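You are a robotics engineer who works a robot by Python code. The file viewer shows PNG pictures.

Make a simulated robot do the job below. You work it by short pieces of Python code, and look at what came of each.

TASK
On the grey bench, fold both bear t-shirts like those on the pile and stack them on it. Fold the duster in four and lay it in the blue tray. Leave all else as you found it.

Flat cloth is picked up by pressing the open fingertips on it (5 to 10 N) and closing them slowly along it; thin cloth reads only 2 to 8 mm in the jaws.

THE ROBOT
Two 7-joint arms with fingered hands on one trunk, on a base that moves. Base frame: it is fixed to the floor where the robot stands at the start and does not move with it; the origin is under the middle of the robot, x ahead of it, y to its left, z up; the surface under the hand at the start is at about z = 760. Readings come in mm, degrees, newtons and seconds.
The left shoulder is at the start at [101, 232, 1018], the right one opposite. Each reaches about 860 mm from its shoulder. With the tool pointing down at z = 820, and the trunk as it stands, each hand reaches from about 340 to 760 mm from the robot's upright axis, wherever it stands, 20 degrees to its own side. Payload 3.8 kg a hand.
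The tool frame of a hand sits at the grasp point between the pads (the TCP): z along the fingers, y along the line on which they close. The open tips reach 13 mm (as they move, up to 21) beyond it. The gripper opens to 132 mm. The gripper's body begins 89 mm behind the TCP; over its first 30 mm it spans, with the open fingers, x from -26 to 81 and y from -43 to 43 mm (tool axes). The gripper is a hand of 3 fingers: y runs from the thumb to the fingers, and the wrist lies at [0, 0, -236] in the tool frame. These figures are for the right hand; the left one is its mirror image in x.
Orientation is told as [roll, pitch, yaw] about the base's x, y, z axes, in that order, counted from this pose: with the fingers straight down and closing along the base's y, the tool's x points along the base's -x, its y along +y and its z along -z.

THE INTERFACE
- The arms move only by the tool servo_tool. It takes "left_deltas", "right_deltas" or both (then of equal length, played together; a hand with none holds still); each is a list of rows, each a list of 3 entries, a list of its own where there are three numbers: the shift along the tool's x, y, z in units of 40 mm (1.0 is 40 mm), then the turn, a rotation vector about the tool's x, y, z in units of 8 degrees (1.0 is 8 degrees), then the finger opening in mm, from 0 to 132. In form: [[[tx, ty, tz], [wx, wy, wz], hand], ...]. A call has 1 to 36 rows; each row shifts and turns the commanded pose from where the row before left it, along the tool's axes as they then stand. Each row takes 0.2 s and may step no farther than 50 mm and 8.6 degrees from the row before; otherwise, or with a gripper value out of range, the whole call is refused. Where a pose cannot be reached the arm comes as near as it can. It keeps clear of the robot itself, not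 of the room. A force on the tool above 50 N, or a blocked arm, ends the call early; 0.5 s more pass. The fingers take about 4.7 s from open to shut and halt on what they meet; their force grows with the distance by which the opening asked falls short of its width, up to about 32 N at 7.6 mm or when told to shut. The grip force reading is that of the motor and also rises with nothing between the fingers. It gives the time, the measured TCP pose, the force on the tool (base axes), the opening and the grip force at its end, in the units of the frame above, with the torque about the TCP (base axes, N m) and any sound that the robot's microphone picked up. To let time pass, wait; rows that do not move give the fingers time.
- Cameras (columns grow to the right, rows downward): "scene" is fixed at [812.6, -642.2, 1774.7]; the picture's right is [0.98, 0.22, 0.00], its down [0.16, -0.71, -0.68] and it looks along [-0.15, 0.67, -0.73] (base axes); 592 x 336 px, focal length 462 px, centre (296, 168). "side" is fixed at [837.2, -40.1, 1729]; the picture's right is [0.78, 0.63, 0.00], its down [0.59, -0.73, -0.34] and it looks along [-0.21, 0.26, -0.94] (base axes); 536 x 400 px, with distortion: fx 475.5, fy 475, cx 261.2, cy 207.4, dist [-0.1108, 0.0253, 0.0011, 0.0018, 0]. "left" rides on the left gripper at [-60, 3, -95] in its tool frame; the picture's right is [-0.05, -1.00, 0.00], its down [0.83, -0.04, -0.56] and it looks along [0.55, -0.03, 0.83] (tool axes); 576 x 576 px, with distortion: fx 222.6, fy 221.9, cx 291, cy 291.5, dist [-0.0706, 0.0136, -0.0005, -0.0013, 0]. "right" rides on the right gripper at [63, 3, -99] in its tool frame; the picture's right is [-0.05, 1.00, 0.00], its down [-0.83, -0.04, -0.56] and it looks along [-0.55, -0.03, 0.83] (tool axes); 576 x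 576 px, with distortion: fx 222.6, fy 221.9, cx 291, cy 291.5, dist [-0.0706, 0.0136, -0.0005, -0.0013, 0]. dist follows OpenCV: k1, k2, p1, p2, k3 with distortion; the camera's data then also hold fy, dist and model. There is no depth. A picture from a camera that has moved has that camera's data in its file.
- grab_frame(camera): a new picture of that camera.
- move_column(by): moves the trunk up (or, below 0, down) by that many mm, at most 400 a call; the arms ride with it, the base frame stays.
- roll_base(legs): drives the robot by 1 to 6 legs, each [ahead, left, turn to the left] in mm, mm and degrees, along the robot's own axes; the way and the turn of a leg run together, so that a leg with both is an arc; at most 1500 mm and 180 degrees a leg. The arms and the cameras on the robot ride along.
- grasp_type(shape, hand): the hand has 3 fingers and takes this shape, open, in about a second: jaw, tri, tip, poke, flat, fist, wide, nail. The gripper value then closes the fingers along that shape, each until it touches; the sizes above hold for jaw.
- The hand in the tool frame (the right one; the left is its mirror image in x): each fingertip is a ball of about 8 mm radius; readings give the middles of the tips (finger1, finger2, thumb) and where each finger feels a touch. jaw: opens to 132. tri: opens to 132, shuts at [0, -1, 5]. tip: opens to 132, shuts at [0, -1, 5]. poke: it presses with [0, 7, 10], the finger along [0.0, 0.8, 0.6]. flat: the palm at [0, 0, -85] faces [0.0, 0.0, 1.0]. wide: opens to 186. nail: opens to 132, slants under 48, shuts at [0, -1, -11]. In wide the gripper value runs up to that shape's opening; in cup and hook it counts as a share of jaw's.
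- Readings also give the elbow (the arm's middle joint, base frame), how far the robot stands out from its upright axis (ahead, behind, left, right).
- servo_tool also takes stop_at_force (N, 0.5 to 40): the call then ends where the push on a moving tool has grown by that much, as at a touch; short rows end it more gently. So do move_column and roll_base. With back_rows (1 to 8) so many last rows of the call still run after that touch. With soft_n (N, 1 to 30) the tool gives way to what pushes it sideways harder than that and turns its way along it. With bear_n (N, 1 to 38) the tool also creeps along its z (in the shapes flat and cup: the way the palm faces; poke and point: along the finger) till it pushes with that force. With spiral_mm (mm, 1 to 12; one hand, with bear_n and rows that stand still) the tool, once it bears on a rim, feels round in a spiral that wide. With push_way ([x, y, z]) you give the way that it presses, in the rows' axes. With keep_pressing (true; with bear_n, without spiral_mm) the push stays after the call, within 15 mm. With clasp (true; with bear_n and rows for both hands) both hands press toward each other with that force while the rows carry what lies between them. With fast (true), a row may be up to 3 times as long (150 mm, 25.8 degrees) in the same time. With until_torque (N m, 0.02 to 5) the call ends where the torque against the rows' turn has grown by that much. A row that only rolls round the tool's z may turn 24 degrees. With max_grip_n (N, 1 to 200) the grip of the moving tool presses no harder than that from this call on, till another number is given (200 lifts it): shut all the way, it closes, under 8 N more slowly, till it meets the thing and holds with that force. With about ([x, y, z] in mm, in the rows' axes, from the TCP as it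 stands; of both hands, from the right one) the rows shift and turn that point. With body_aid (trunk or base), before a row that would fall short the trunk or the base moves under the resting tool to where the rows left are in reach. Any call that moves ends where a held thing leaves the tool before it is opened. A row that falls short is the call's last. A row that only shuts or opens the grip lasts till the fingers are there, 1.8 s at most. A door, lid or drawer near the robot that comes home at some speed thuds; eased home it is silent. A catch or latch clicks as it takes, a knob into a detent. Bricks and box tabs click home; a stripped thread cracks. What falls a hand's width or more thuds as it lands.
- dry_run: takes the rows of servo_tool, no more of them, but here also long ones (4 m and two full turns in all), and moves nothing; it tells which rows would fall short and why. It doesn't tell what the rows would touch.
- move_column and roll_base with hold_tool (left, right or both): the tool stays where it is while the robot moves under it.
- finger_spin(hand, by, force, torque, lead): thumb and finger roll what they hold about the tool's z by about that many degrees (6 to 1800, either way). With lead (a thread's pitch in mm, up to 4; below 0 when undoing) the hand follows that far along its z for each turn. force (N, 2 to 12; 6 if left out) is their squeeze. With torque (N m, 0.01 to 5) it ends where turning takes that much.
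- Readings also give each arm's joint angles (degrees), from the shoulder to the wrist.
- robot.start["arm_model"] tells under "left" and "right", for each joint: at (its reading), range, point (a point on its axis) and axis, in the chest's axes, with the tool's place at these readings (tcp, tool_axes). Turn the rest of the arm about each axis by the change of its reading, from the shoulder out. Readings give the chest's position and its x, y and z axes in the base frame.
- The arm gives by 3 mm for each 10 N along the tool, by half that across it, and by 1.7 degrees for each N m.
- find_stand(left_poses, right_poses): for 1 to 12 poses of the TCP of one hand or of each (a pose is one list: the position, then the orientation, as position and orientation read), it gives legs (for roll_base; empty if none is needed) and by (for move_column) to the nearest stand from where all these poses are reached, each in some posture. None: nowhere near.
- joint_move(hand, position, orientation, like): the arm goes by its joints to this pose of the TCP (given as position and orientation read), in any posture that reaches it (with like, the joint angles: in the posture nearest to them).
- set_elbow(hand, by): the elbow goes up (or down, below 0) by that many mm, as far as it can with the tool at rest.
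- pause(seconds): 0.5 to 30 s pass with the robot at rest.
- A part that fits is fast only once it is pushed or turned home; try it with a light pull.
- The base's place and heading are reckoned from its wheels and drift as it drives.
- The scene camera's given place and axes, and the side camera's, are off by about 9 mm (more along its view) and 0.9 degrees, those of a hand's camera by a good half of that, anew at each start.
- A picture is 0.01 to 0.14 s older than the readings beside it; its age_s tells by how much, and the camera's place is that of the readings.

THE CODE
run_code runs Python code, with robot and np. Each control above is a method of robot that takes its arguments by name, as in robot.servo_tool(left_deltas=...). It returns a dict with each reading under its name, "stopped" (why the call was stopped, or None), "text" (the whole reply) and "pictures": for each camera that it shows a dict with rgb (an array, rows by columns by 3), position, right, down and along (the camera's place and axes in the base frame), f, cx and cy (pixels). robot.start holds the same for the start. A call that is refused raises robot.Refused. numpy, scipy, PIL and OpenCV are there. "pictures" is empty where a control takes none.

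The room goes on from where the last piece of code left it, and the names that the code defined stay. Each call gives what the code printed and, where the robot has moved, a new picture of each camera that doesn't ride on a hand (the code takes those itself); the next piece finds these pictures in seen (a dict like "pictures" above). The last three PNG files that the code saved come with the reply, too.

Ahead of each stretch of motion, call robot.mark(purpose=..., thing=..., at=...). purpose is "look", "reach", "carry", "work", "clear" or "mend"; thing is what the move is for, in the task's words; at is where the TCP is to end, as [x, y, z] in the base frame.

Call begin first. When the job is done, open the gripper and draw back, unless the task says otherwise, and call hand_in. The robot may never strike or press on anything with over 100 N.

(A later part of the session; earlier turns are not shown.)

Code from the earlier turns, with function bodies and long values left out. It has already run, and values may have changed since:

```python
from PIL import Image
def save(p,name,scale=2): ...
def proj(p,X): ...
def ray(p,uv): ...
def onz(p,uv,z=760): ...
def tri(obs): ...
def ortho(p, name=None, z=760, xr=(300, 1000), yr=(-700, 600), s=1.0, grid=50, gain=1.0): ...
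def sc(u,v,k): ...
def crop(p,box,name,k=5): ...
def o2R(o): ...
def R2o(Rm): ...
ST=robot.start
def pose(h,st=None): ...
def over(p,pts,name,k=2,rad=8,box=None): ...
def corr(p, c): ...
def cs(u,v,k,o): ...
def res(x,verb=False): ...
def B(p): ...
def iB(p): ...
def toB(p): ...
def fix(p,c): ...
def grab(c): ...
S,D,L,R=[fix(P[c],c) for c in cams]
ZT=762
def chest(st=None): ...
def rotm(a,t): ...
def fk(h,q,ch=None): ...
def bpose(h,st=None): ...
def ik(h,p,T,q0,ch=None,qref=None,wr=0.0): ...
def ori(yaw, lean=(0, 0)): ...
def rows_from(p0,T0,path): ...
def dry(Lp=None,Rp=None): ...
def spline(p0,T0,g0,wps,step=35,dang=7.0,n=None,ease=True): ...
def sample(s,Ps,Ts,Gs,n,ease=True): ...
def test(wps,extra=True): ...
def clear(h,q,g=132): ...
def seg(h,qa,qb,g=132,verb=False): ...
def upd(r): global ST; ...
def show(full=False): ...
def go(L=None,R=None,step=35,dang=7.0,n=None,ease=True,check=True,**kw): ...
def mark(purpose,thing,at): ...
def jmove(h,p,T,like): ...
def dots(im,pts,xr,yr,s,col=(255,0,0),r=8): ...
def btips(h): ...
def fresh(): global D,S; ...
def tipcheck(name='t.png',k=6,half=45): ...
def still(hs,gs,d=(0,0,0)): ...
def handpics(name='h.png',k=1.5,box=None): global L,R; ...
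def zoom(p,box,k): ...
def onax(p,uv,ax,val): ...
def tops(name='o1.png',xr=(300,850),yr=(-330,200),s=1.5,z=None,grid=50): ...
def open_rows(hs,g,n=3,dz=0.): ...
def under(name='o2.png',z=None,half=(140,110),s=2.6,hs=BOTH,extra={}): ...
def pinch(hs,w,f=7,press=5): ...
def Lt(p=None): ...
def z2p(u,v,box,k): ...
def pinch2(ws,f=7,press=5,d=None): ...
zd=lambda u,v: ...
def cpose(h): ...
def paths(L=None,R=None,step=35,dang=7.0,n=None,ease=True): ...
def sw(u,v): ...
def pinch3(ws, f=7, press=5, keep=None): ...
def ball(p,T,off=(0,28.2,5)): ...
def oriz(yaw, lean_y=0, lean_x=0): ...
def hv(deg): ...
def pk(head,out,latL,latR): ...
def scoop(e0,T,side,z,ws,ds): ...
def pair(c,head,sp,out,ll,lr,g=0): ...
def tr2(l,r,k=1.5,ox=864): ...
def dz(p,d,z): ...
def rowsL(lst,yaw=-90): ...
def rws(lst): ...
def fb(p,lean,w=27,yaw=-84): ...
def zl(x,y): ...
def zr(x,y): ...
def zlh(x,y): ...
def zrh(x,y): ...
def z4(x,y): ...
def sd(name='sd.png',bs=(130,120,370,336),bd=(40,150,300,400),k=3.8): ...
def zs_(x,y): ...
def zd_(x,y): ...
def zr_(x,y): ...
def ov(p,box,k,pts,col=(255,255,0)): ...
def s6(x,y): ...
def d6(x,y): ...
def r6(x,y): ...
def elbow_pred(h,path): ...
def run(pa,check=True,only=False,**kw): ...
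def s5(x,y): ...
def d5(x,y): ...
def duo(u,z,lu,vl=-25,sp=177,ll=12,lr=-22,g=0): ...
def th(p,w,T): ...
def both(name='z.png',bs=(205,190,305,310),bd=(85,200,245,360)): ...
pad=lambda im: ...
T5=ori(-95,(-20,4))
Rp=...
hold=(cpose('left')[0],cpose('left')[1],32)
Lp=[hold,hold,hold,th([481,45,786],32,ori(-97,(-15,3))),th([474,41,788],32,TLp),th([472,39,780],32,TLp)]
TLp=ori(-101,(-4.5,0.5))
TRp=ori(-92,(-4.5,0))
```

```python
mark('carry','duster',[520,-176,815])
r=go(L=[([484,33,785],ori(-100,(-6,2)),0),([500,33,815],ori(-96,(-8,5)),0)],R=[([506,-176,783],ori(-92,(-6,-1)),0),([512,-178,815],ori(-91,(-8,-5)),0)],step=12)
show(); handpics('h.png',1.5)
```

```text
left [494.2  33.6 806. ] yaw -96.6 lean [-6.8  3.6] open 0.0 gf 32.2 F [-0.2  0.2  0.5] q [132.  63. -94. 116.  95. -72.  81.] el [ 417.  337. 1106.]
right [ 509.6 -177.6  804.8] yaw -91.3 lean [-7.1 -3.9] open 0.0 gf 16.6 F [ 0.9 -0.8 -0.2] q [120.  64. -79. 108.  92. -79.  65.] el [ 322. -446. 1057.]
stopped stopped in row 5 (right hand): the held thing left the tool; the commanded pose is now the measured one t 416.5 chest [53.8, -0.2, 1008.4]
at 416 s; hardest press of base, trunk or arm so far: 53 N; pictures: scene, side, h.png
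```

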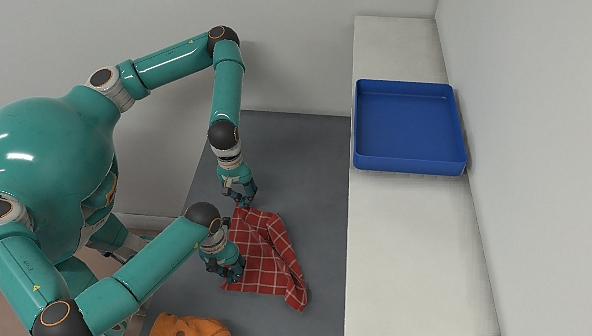

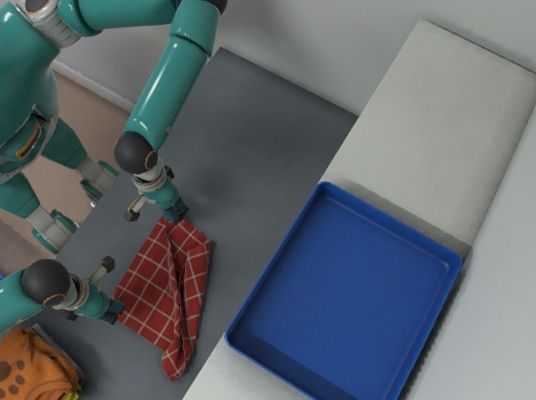

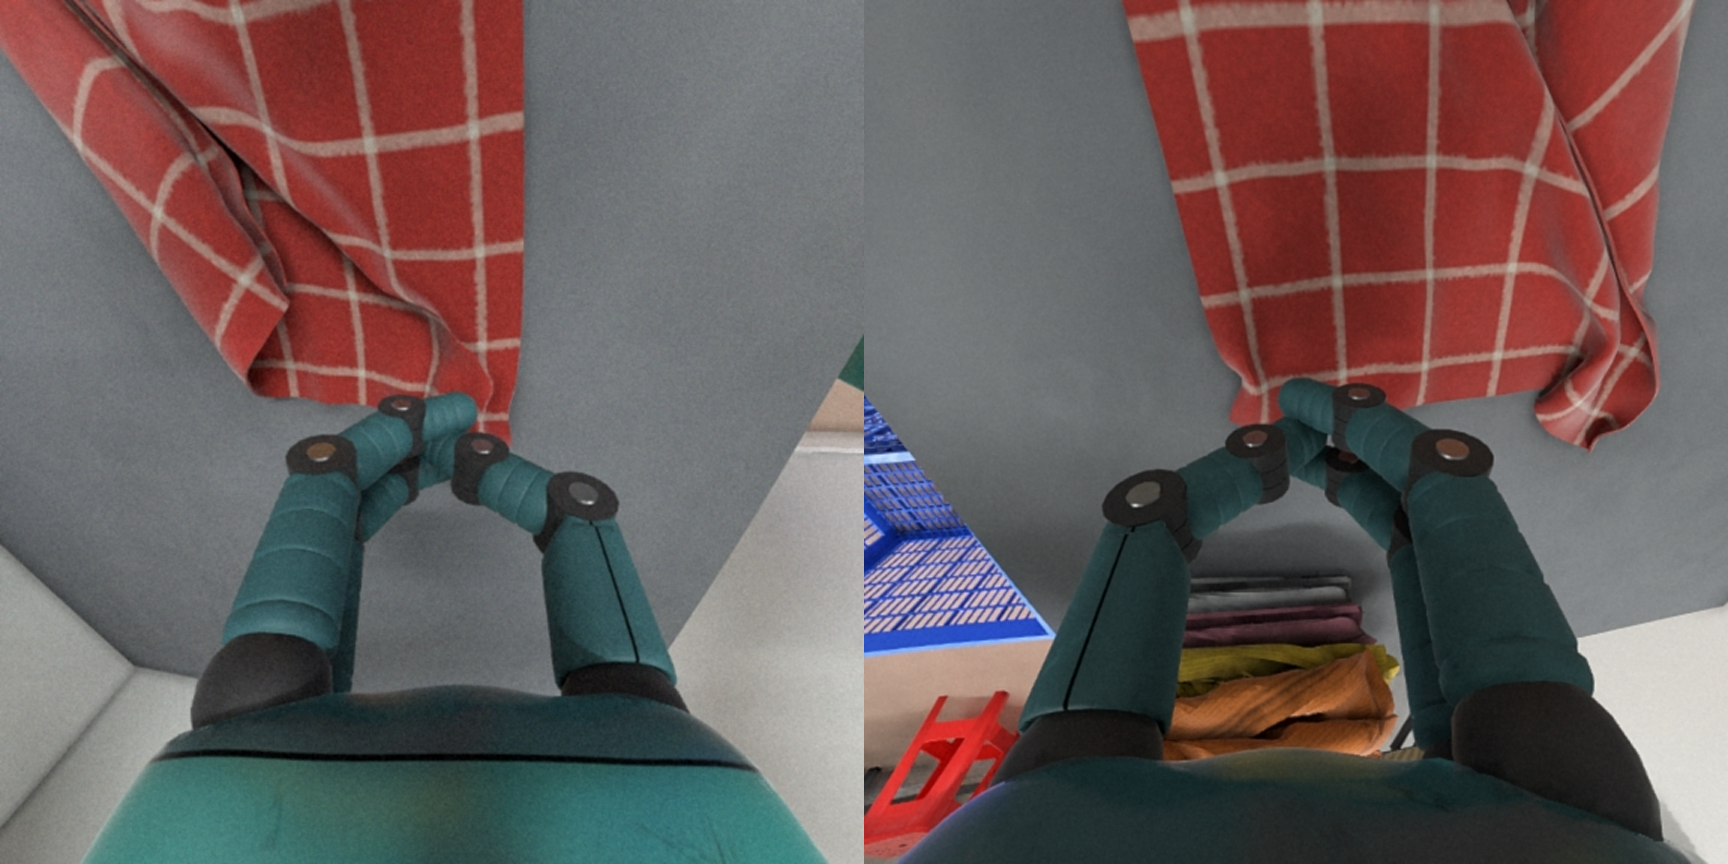

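```python
under('o2.png',z=ZT+2,half=(70,70),s=6.4); fresh(); tops('o1.png',xr=(400,800),yr=(-280,150),s=2.2)
```

```text
at 417 s; hardest press of base, trunk or arm so far: 53 N; pictures: o2.png, o1.png
```

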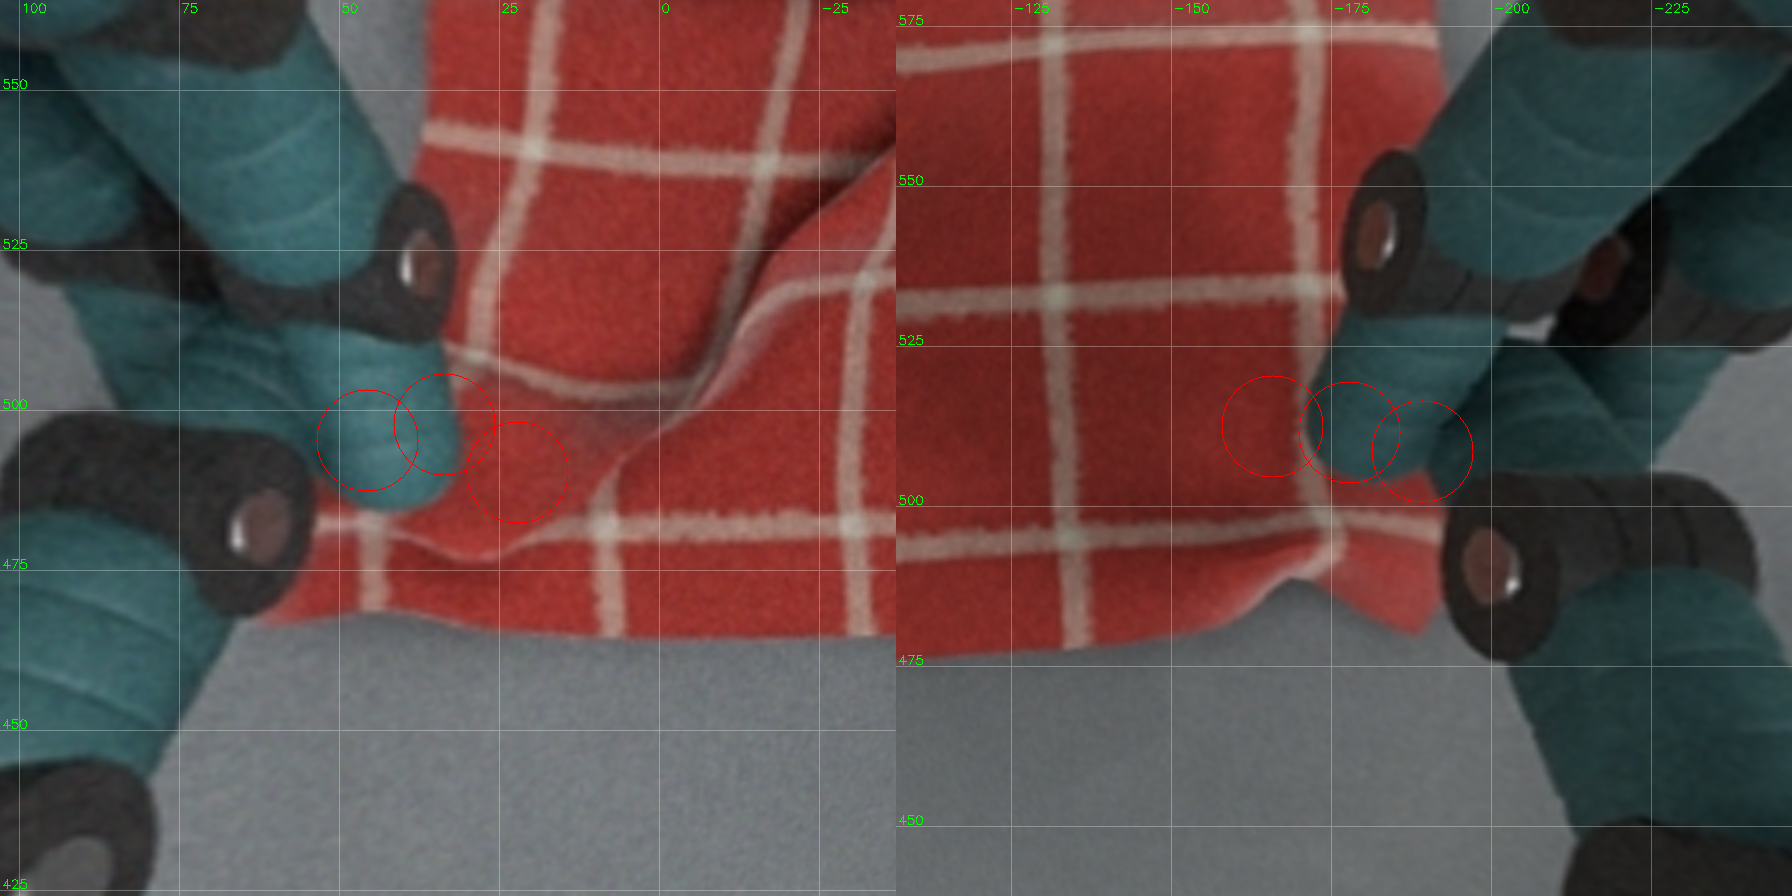

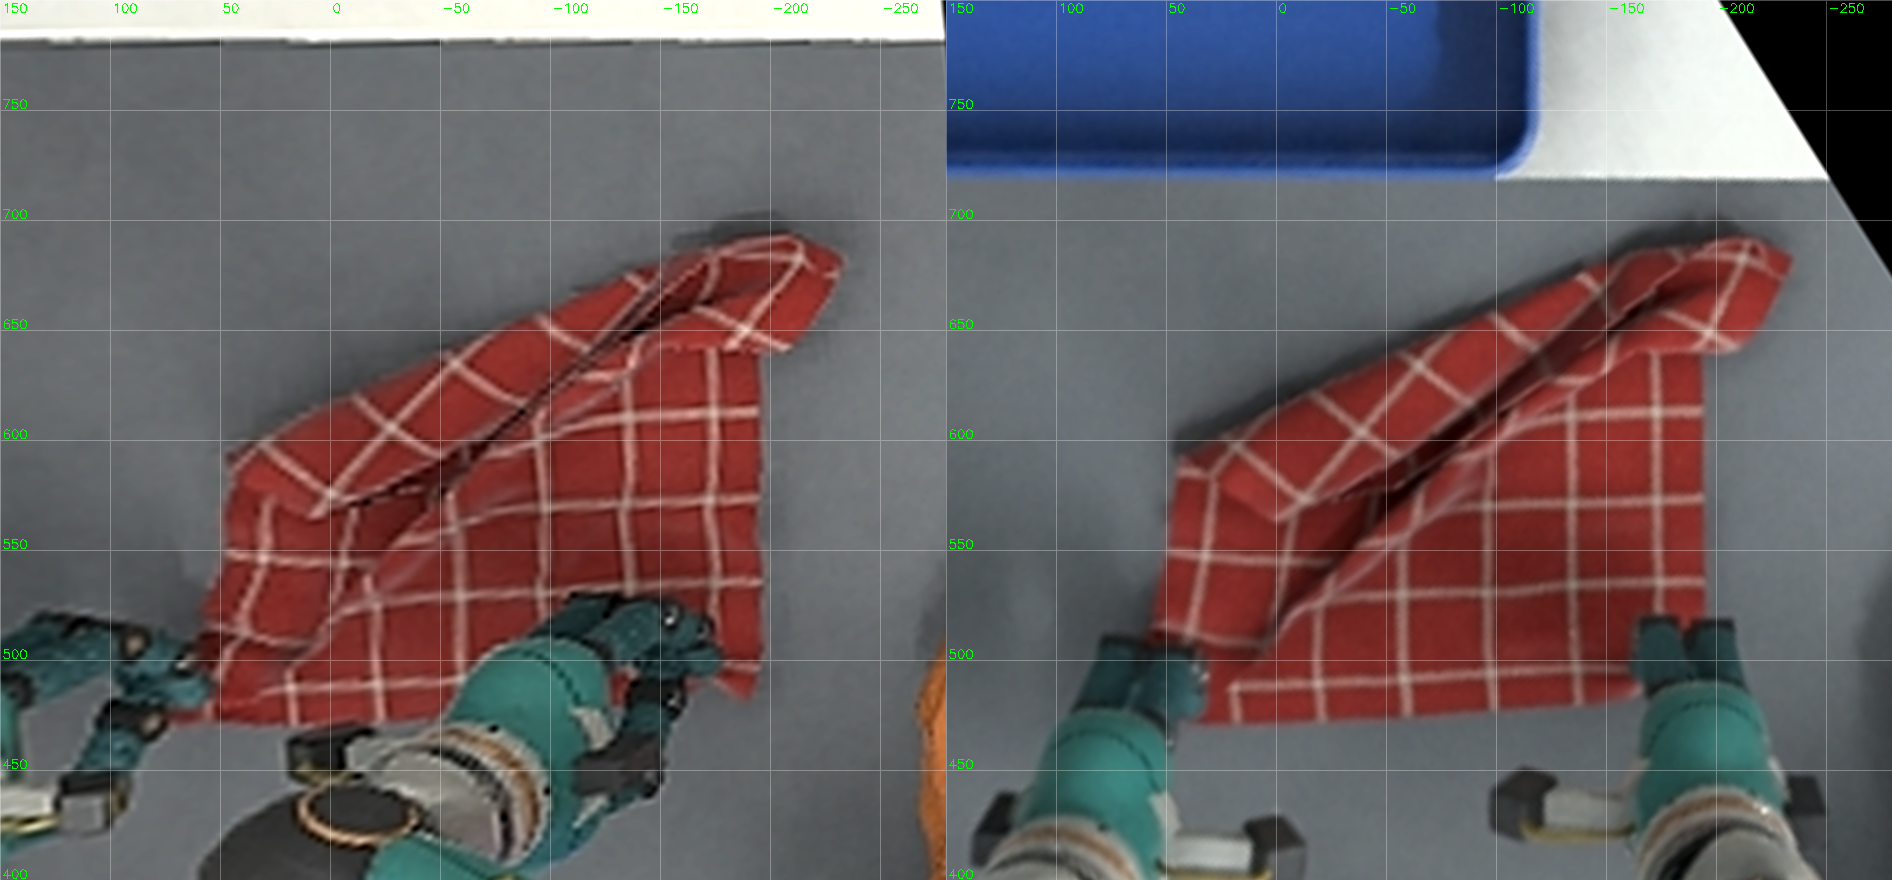

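```python
TLp=ori(-103,(0,0)); TRp=ori(-90,(0,0))
pl=th([473.5,35,779],30,TLp); pr=th([489,-172,779],30,TRp)
mark('mend','duster',pr[0])
Lw=[(pl[0]+[0,0,12],TLp,30),pl]; Rw=[(pr[0]+[0,0,12],TRp,30),pr]
pa=paths(Lw,Rw,n=6)
for h in pa: pa[h]=[(p,T,min(30,7*(i+1))) for i,(p,T,g) in enumerate(pa[h])]
r=run(pa)
show(); handpics('h.png',1.5); under('o2.png',z=ZT+2,half=(70,70),s=6.4)
```

```text
left [497.1  28.8 783.8] yaw -102.9 lean [ 0.2 -0.1] open 30.7 gf 0.1 F [0.  0.4 0.3] q [129.  57. -94. 107. 101. -76.  69.] el [ 431.  312. 1089.]
right [ 513.  -172.   783.4] yaw -90.1 lean [-0.2 -0.2] open 30.4 gf 0.1 F [ 1.3 -0.6 -0.1] q [119.  58. -81. 100.  95. -84.  61.] el [ 343. -418. 1046.]
stopped None t 419.3 chest [54.0, -0.0, 1008.4]
at 419 s; hardest press of base, trunk or arm so far: 53 N; pictures: scene, side, h.png, o2.png
```

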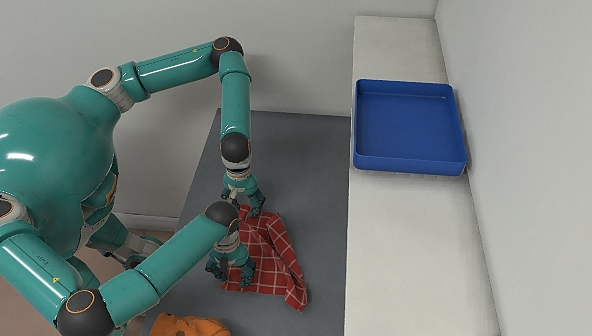

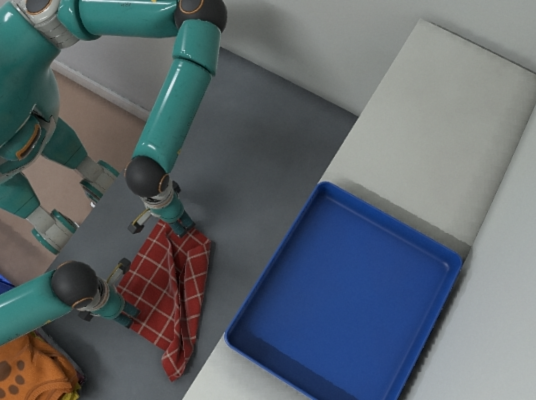

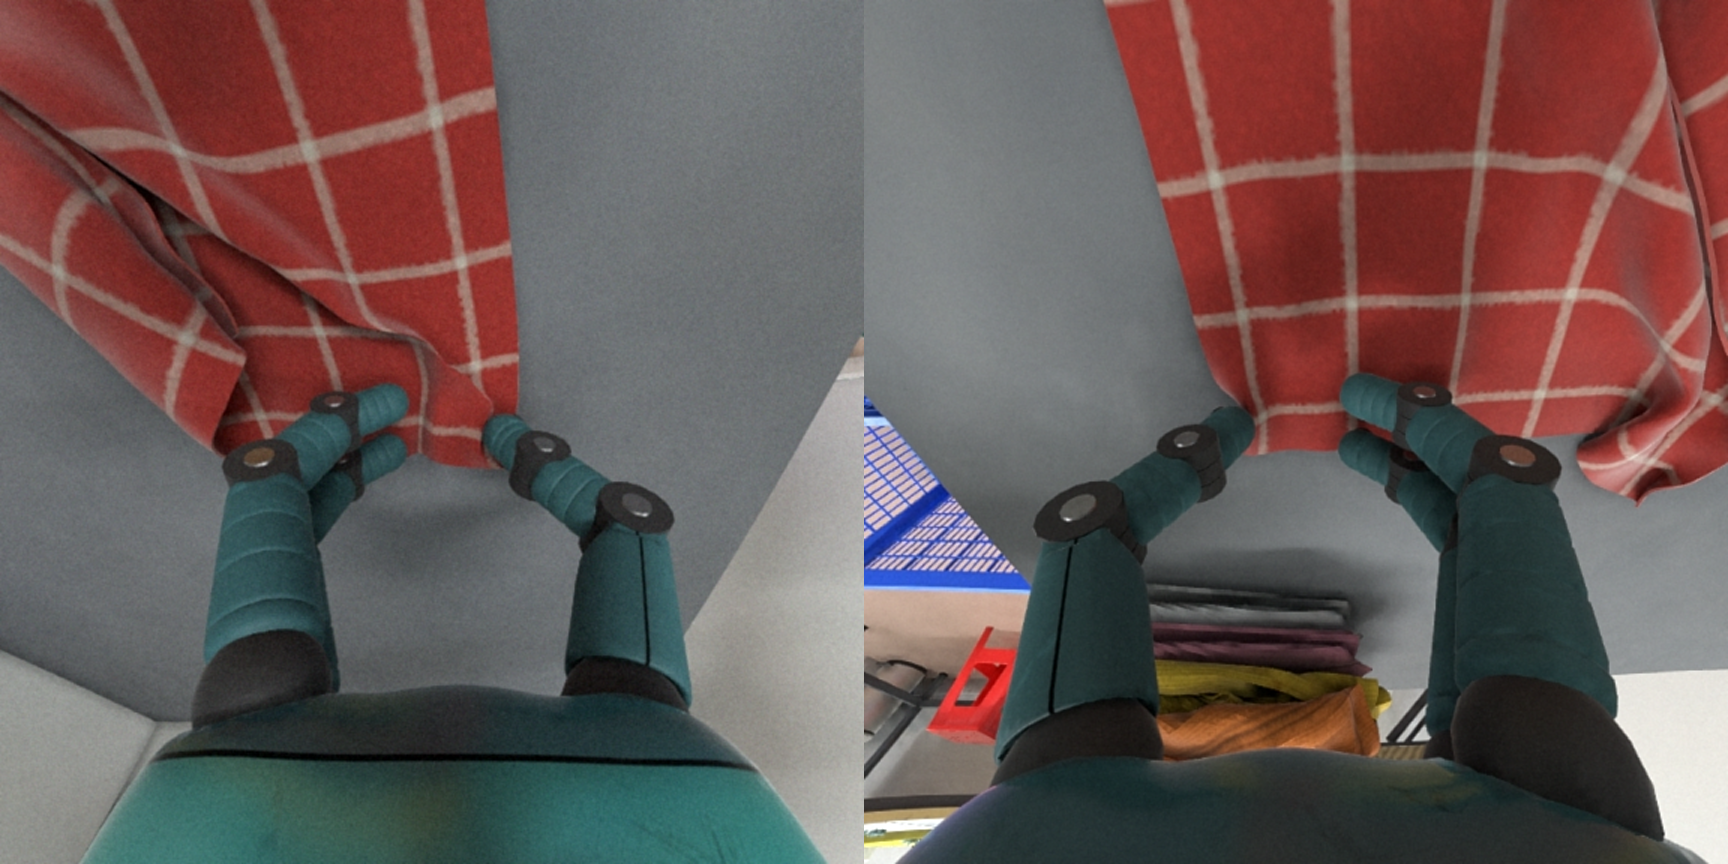

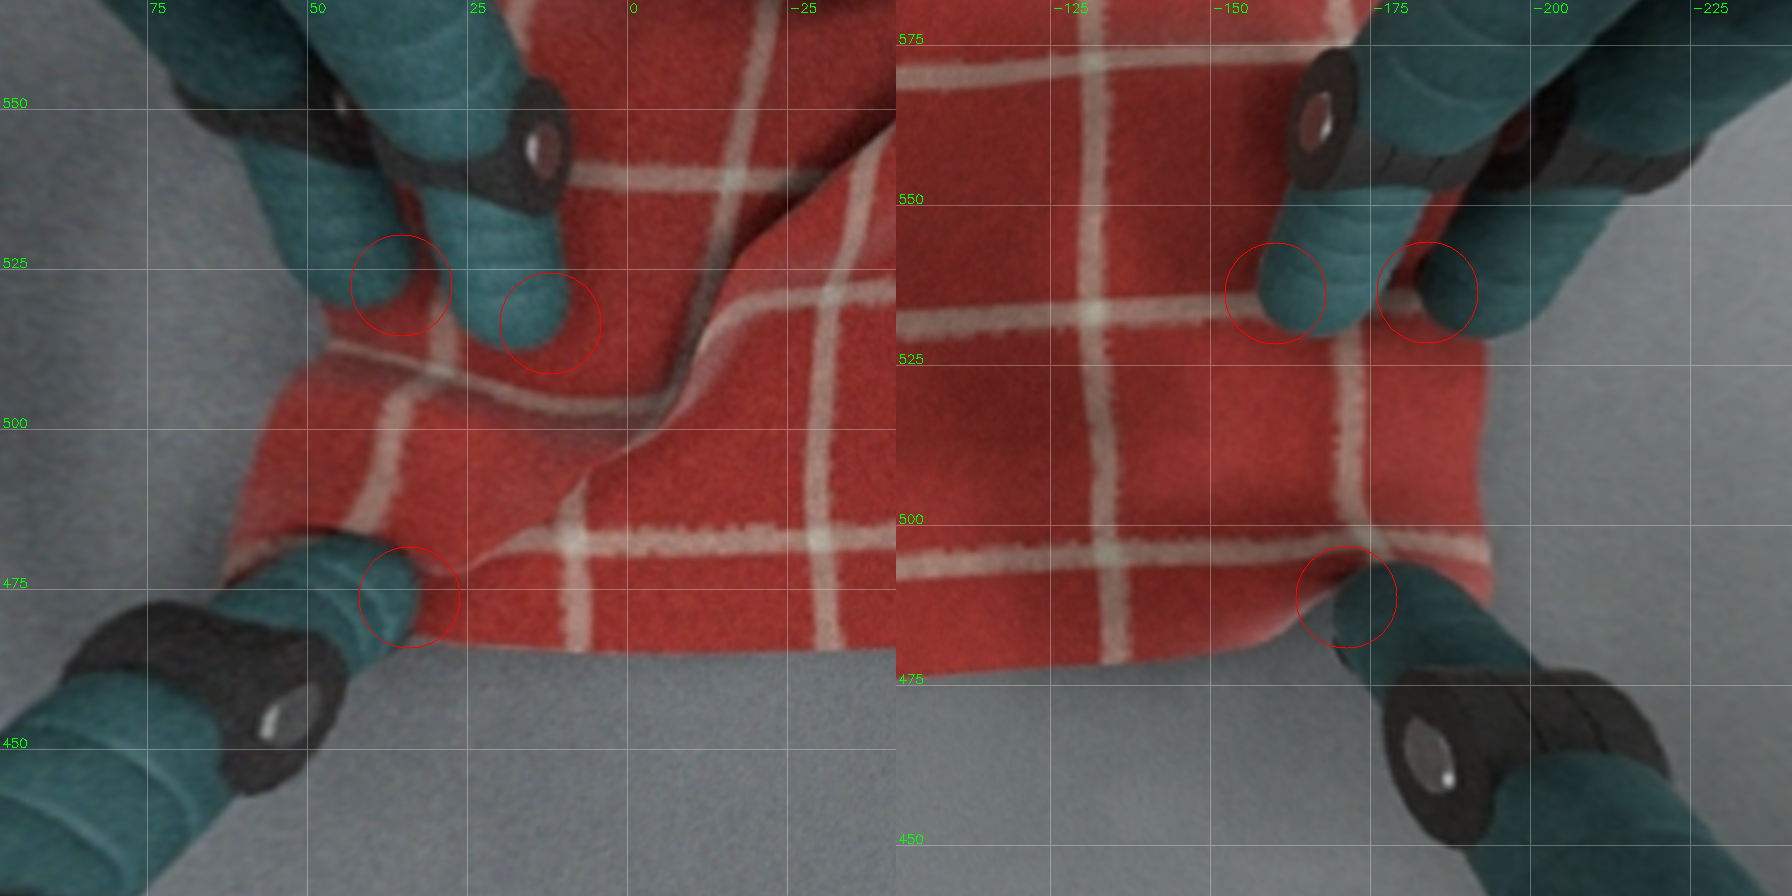

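```python
mark('reach','duster',[517,-172,776])
r=go(L=[([497,28.8,779],TLp,30)],R=[([518,-172,779],TRp,30)],n=2)
r=pinch3({'left':30,'right':30},f=7,press=4)
show(); print(btips('left').round(1),btips('right').round(1))
handpics('h.png',3,box=(150,170,450,400))
```

```text
left [497.4  28.6 773.7] yaw -102.9 lean [-0.3  0.1] open 8.8 gf 32.0 F [1.4 1.  7.7] q [128.  57. -94. 108.  99. -75.  70.] el [ 432.  311. 1083.]
right [ 518.7 -171.8  772.9] yaw -90.2 lean [0.  0.3] open 9.2 gf 31.5 F [ 1.3 -1.9  8.2] q [118.  56. -81.  98.  94. -84.  61.] el [ 348. -414. 1039.]
stopped None t 424.7 chest [53.2, 0.1, 1008.6]
[[501.6  15.5 771.3]
 [508.2  39.4 770.9]
 [493.6  29.6 773.4]] [[ 525.2 -160.   770. ]
 [ 526.5 -183.1  771.5]
 [ 514.2 -171.9  773.6]]
at 425 s; hardest press of base, trunk or arm so far: 53 N; pictures: scene, side, h.png
```

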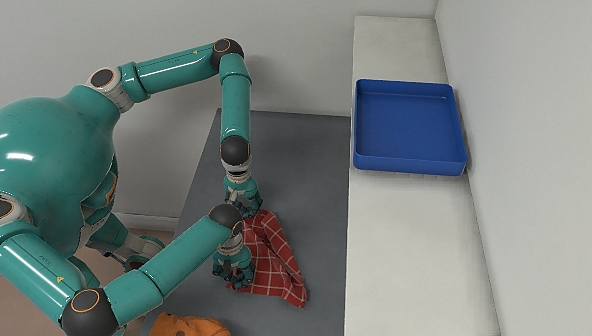

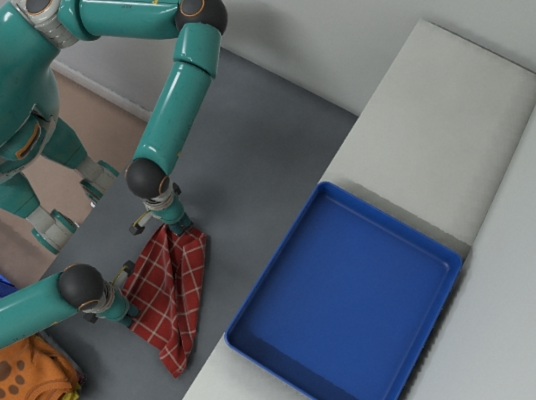

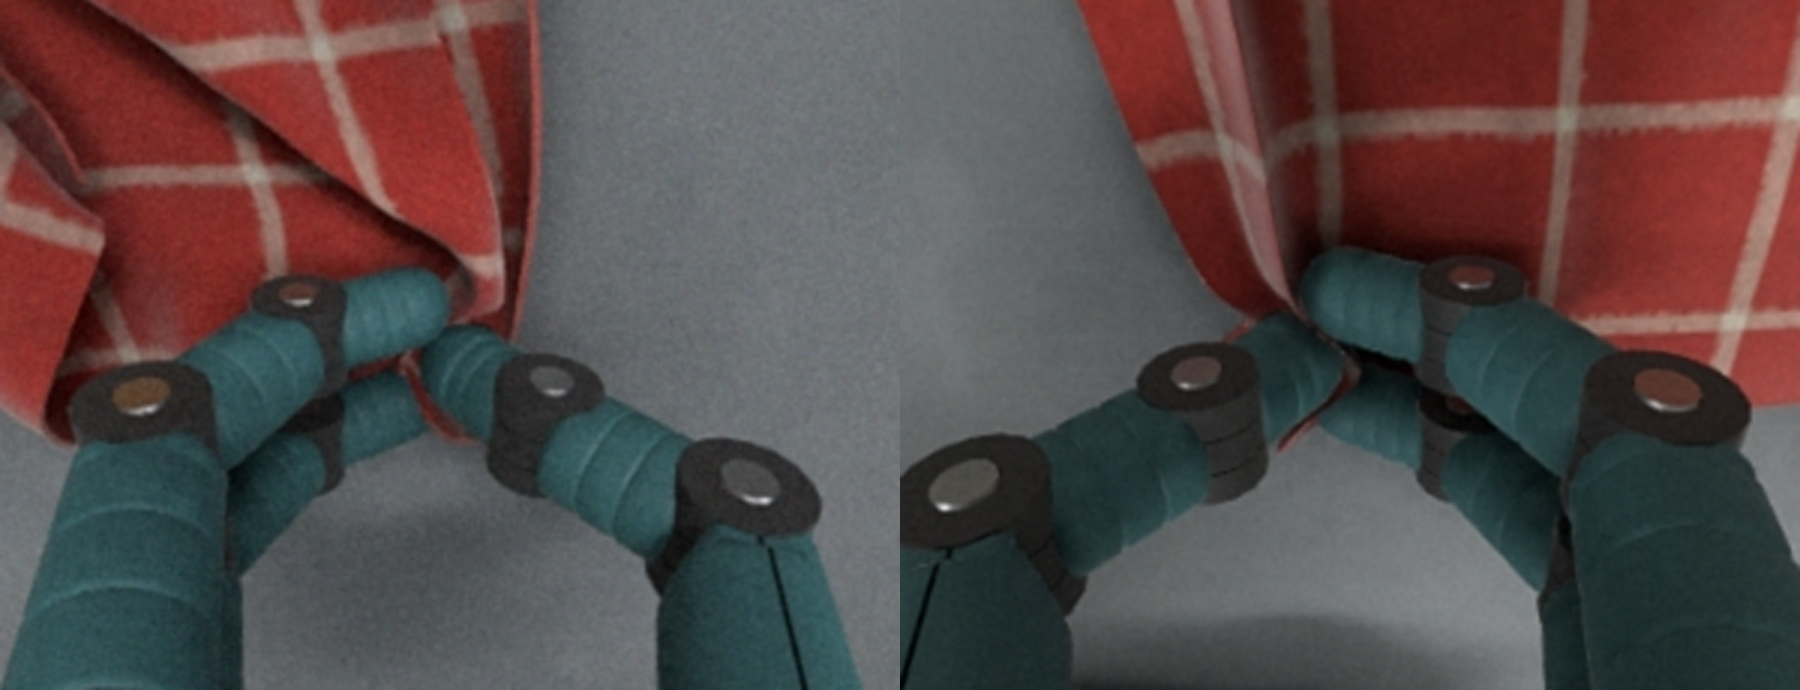

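```python
def duo2(u,z,lu,ll,lr,vl=65,sp=218,g=0,du=0): return (np.array([u-3+du,vl-12,z]),ori(-90,(lu,ll)),g),(np.array([u-du,vl-sp,z]),ori(-90,(lu,lr)),g)
W=[(([500,30,800],ori(-100,(-1,1)),0),([521,-172,800],ori(-90,(-1,-1)),0)),duo2(535,880,-8,5,-8,vl=52,sp=216),duo2(540,960,-15,9,-16,vl=60),duo2(515,1030,-22,12,-22)]
go(L=[w[0] for w in W],R=[w[1] for w in W],step=20,only=True)
mark('mend','duster',W[-1][1][0])
r=go(L=[w[0] for w in W],R=[w[1] for w in W],step=20)
show(); handpics('h.png',1.5); fresh(); both(bs=(165,90,305,310),bd=(45,180,245,380))
```

```text
dry ok 16 rows
left [ 512.5   53.4 1030.5] yaw -87.8 lean [-21.5  12. ] open 7.9 gf 31.6 F [-0.2  0.   0.2] q [150.  75. -80. 114. 105. -84.  80.] el [ 356.  386. 1177.]
right [ 515.8 -154.7 1029.2] yaw -94.2 lean [-21.1 -21.6] open 6.4 gf 31.9 F [ 0.9 -0.7 -0.3] q [131.  74. -62. 107. 106. -79.  61.] el [ 275. -472. 1122.]
stopped None t 431.6 chest [54.1, -0.2, 1008.4]
at 432 s; hardest press of base, trunk or arm so far: 53 N; pictures: scene, side, h.png
```

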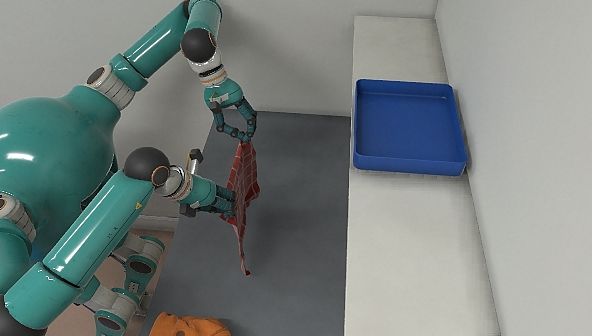

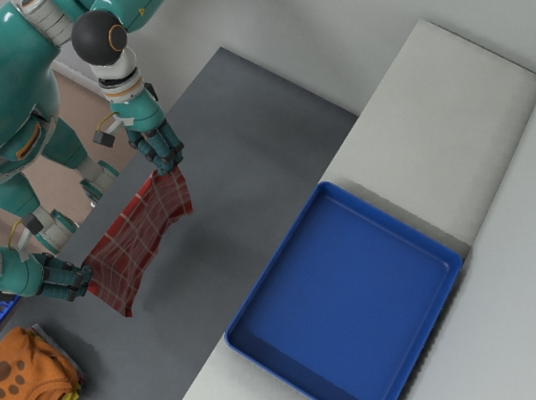

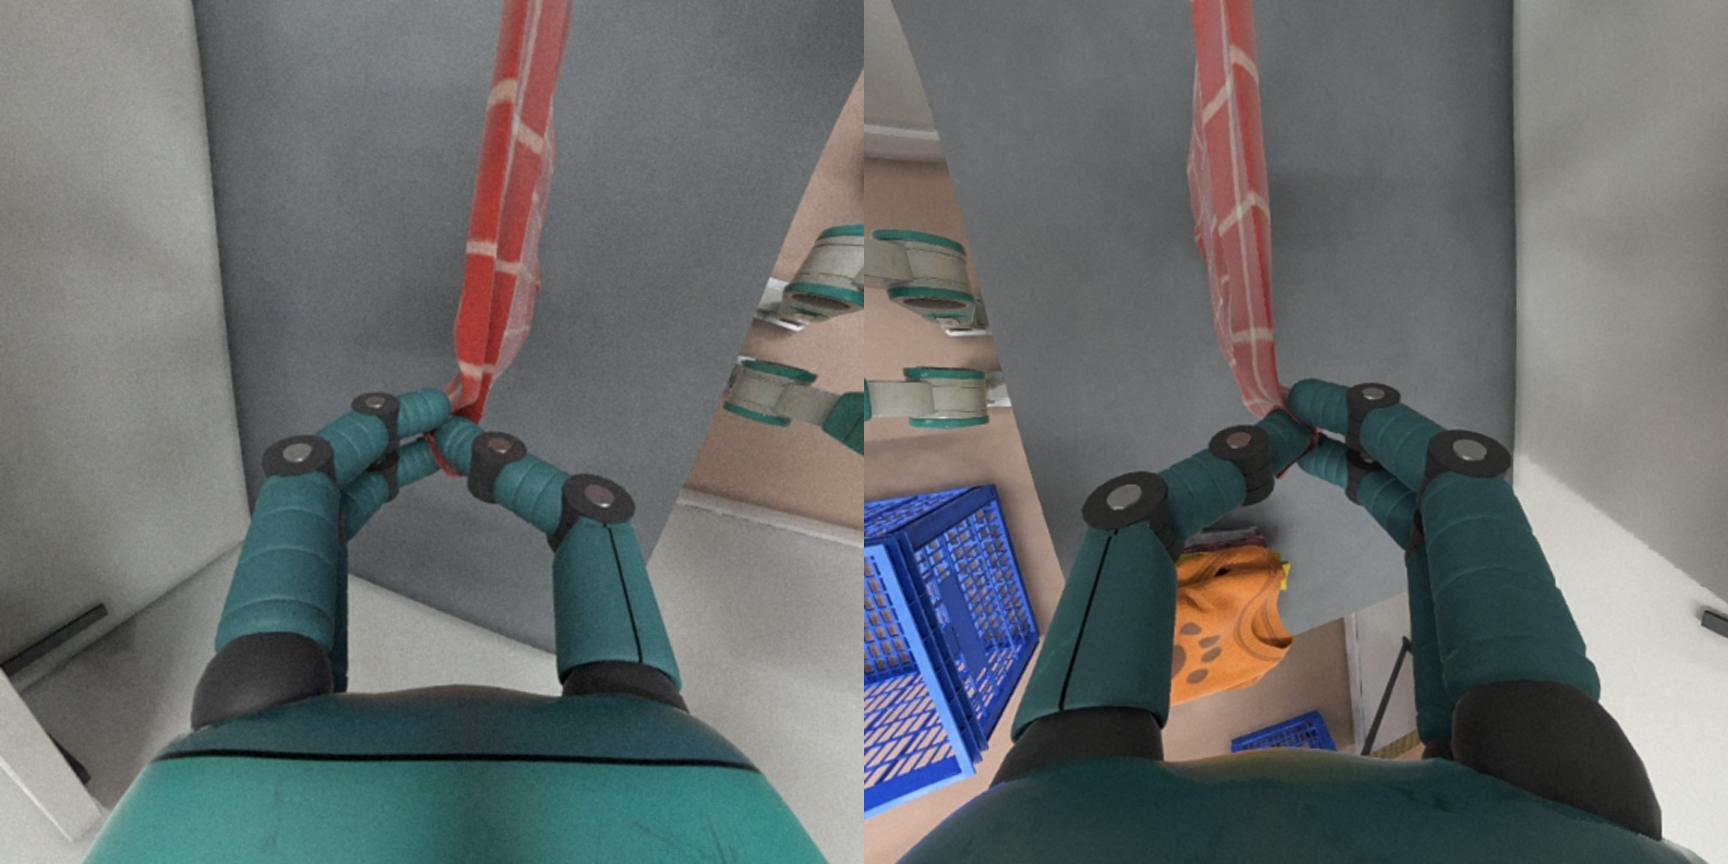

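```python
fresh()
a1=np.clip(zoom(S,(200,120,300,290),5.5)*1.4,0,255).astype(np.uint8); a2=np.clip(zoom(D,(70,150,220,335),5)*1.4,0,255).astype(np.uint8)
H=max(a1.shape[0],a2.shape[0]); pad=lambda im:np.pad(im,((0,H-im.shape[0]),(0,0),(0,0)))
Image.fromarray(np.hstack([pad(a1),pad(a2)])).save('z.png')
print(tri([(S,np.array([260,193.])),(D,np.array([192,211.]))]), tri([(S,np.array([249,275.])),(D,np.array([131,317.]))]))
```

```text
(array([541.68891592,  65.3893671 , 821.80239704]), [array([-0.8, -0.4]), array([0.8, 0.8])]) (array([ 554.38282921, -173.80561992,  804.69924518]), [array([0.1, 0. ]), array([-0.1, -0.1])])
at 436 s; hardest press of base, trunk or arm so far: 53 N; pictures: z.png
```

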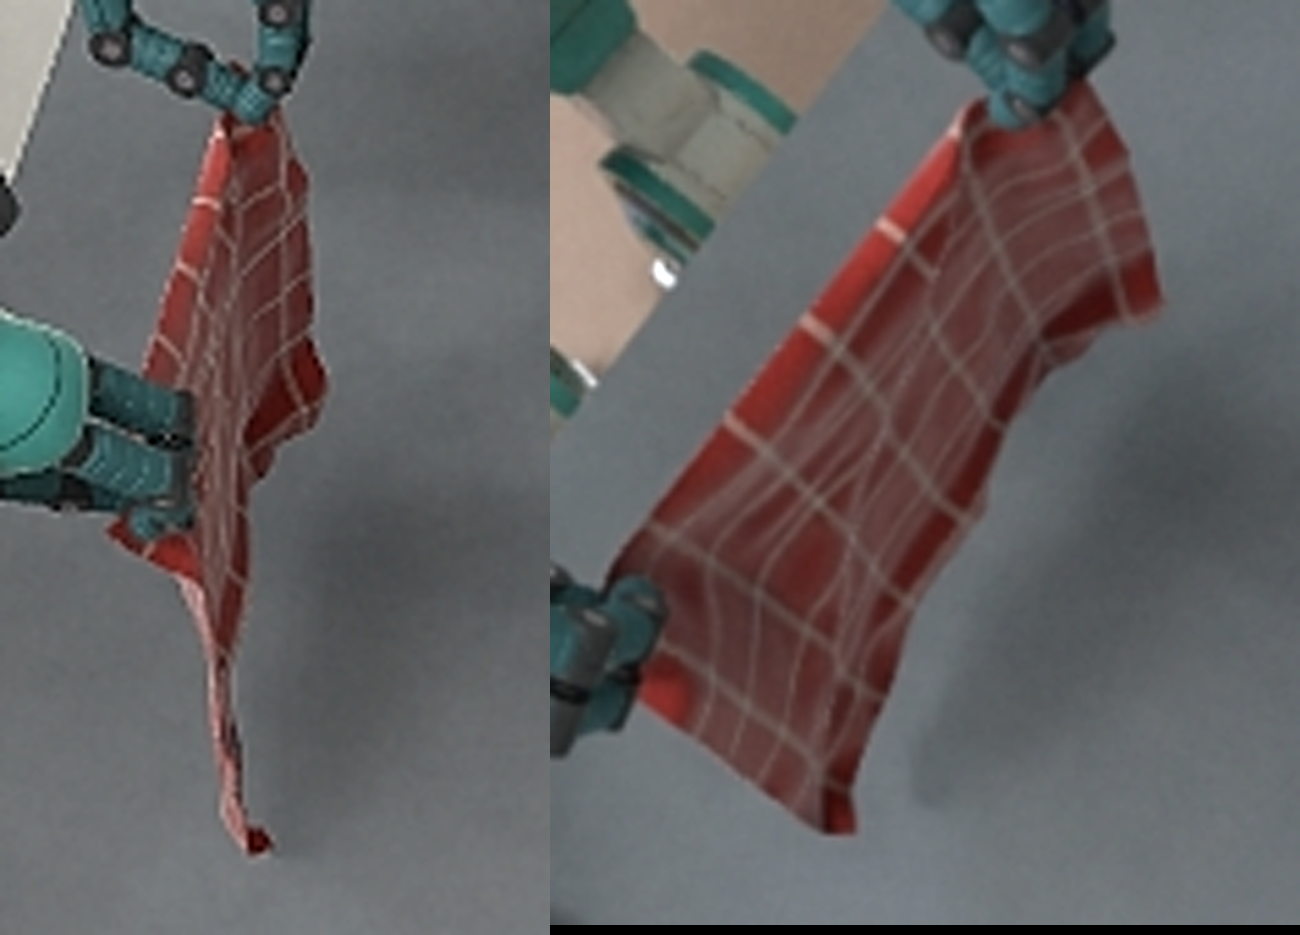

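```python
vl=50
W=[duo2(488,1003,-14,10,-20,vl=55),duo2(492,984,-13,9,-19,vl=vl),duo2(522,955,-14,8,-17,vl=vl),duo2(572,905,-16,7,-14,vl=vl),duo2(625,860,-19,6,-12,vl=vl),duo2(690,834,-22,6,-12,vl=vl),duo2(740,824,-25,6,-12,vl=vl)]
go(L=[w[0] for w in W],R=[w[1] for w in W],step=20,only=True)
mark('work','duster',W[-1][1][0])
r=go(L=[w[0] for w in W],R=[w[1] for w in W],step=20)
show(); handpics('h.png',1.5); fresh(); tops('o1.png',xr=(400,800),yr=(-280,150),s=2.2)
```

```text
dry ok 21 rows
left [737.7  39.3 823.8] yaw -88.4 lean [-25.2   5.6] open 7.8 gf 31.8 F [-0.3 -1.5  0.5] q [126.  52. -92.  73.  85. -63.  60.] el [ 441.  285. 1070.]
right [ 740.2 -166.9  823.6] yaw -92.8 lean [-24.8 -11.8] open 6.2 gf 32.1 F [ 0.7  0.7 -0.2] q [118.  44. -73.  59.  87. -64.  34.] el [ 377. -355. 1023.]
stopped None t 443.4 chest [53.9, -0.2, 1008.7]
at 444 s; hardest press of base, trunk or arm so far: 53 N; pictures: scene, side, h.png, o1.png
```

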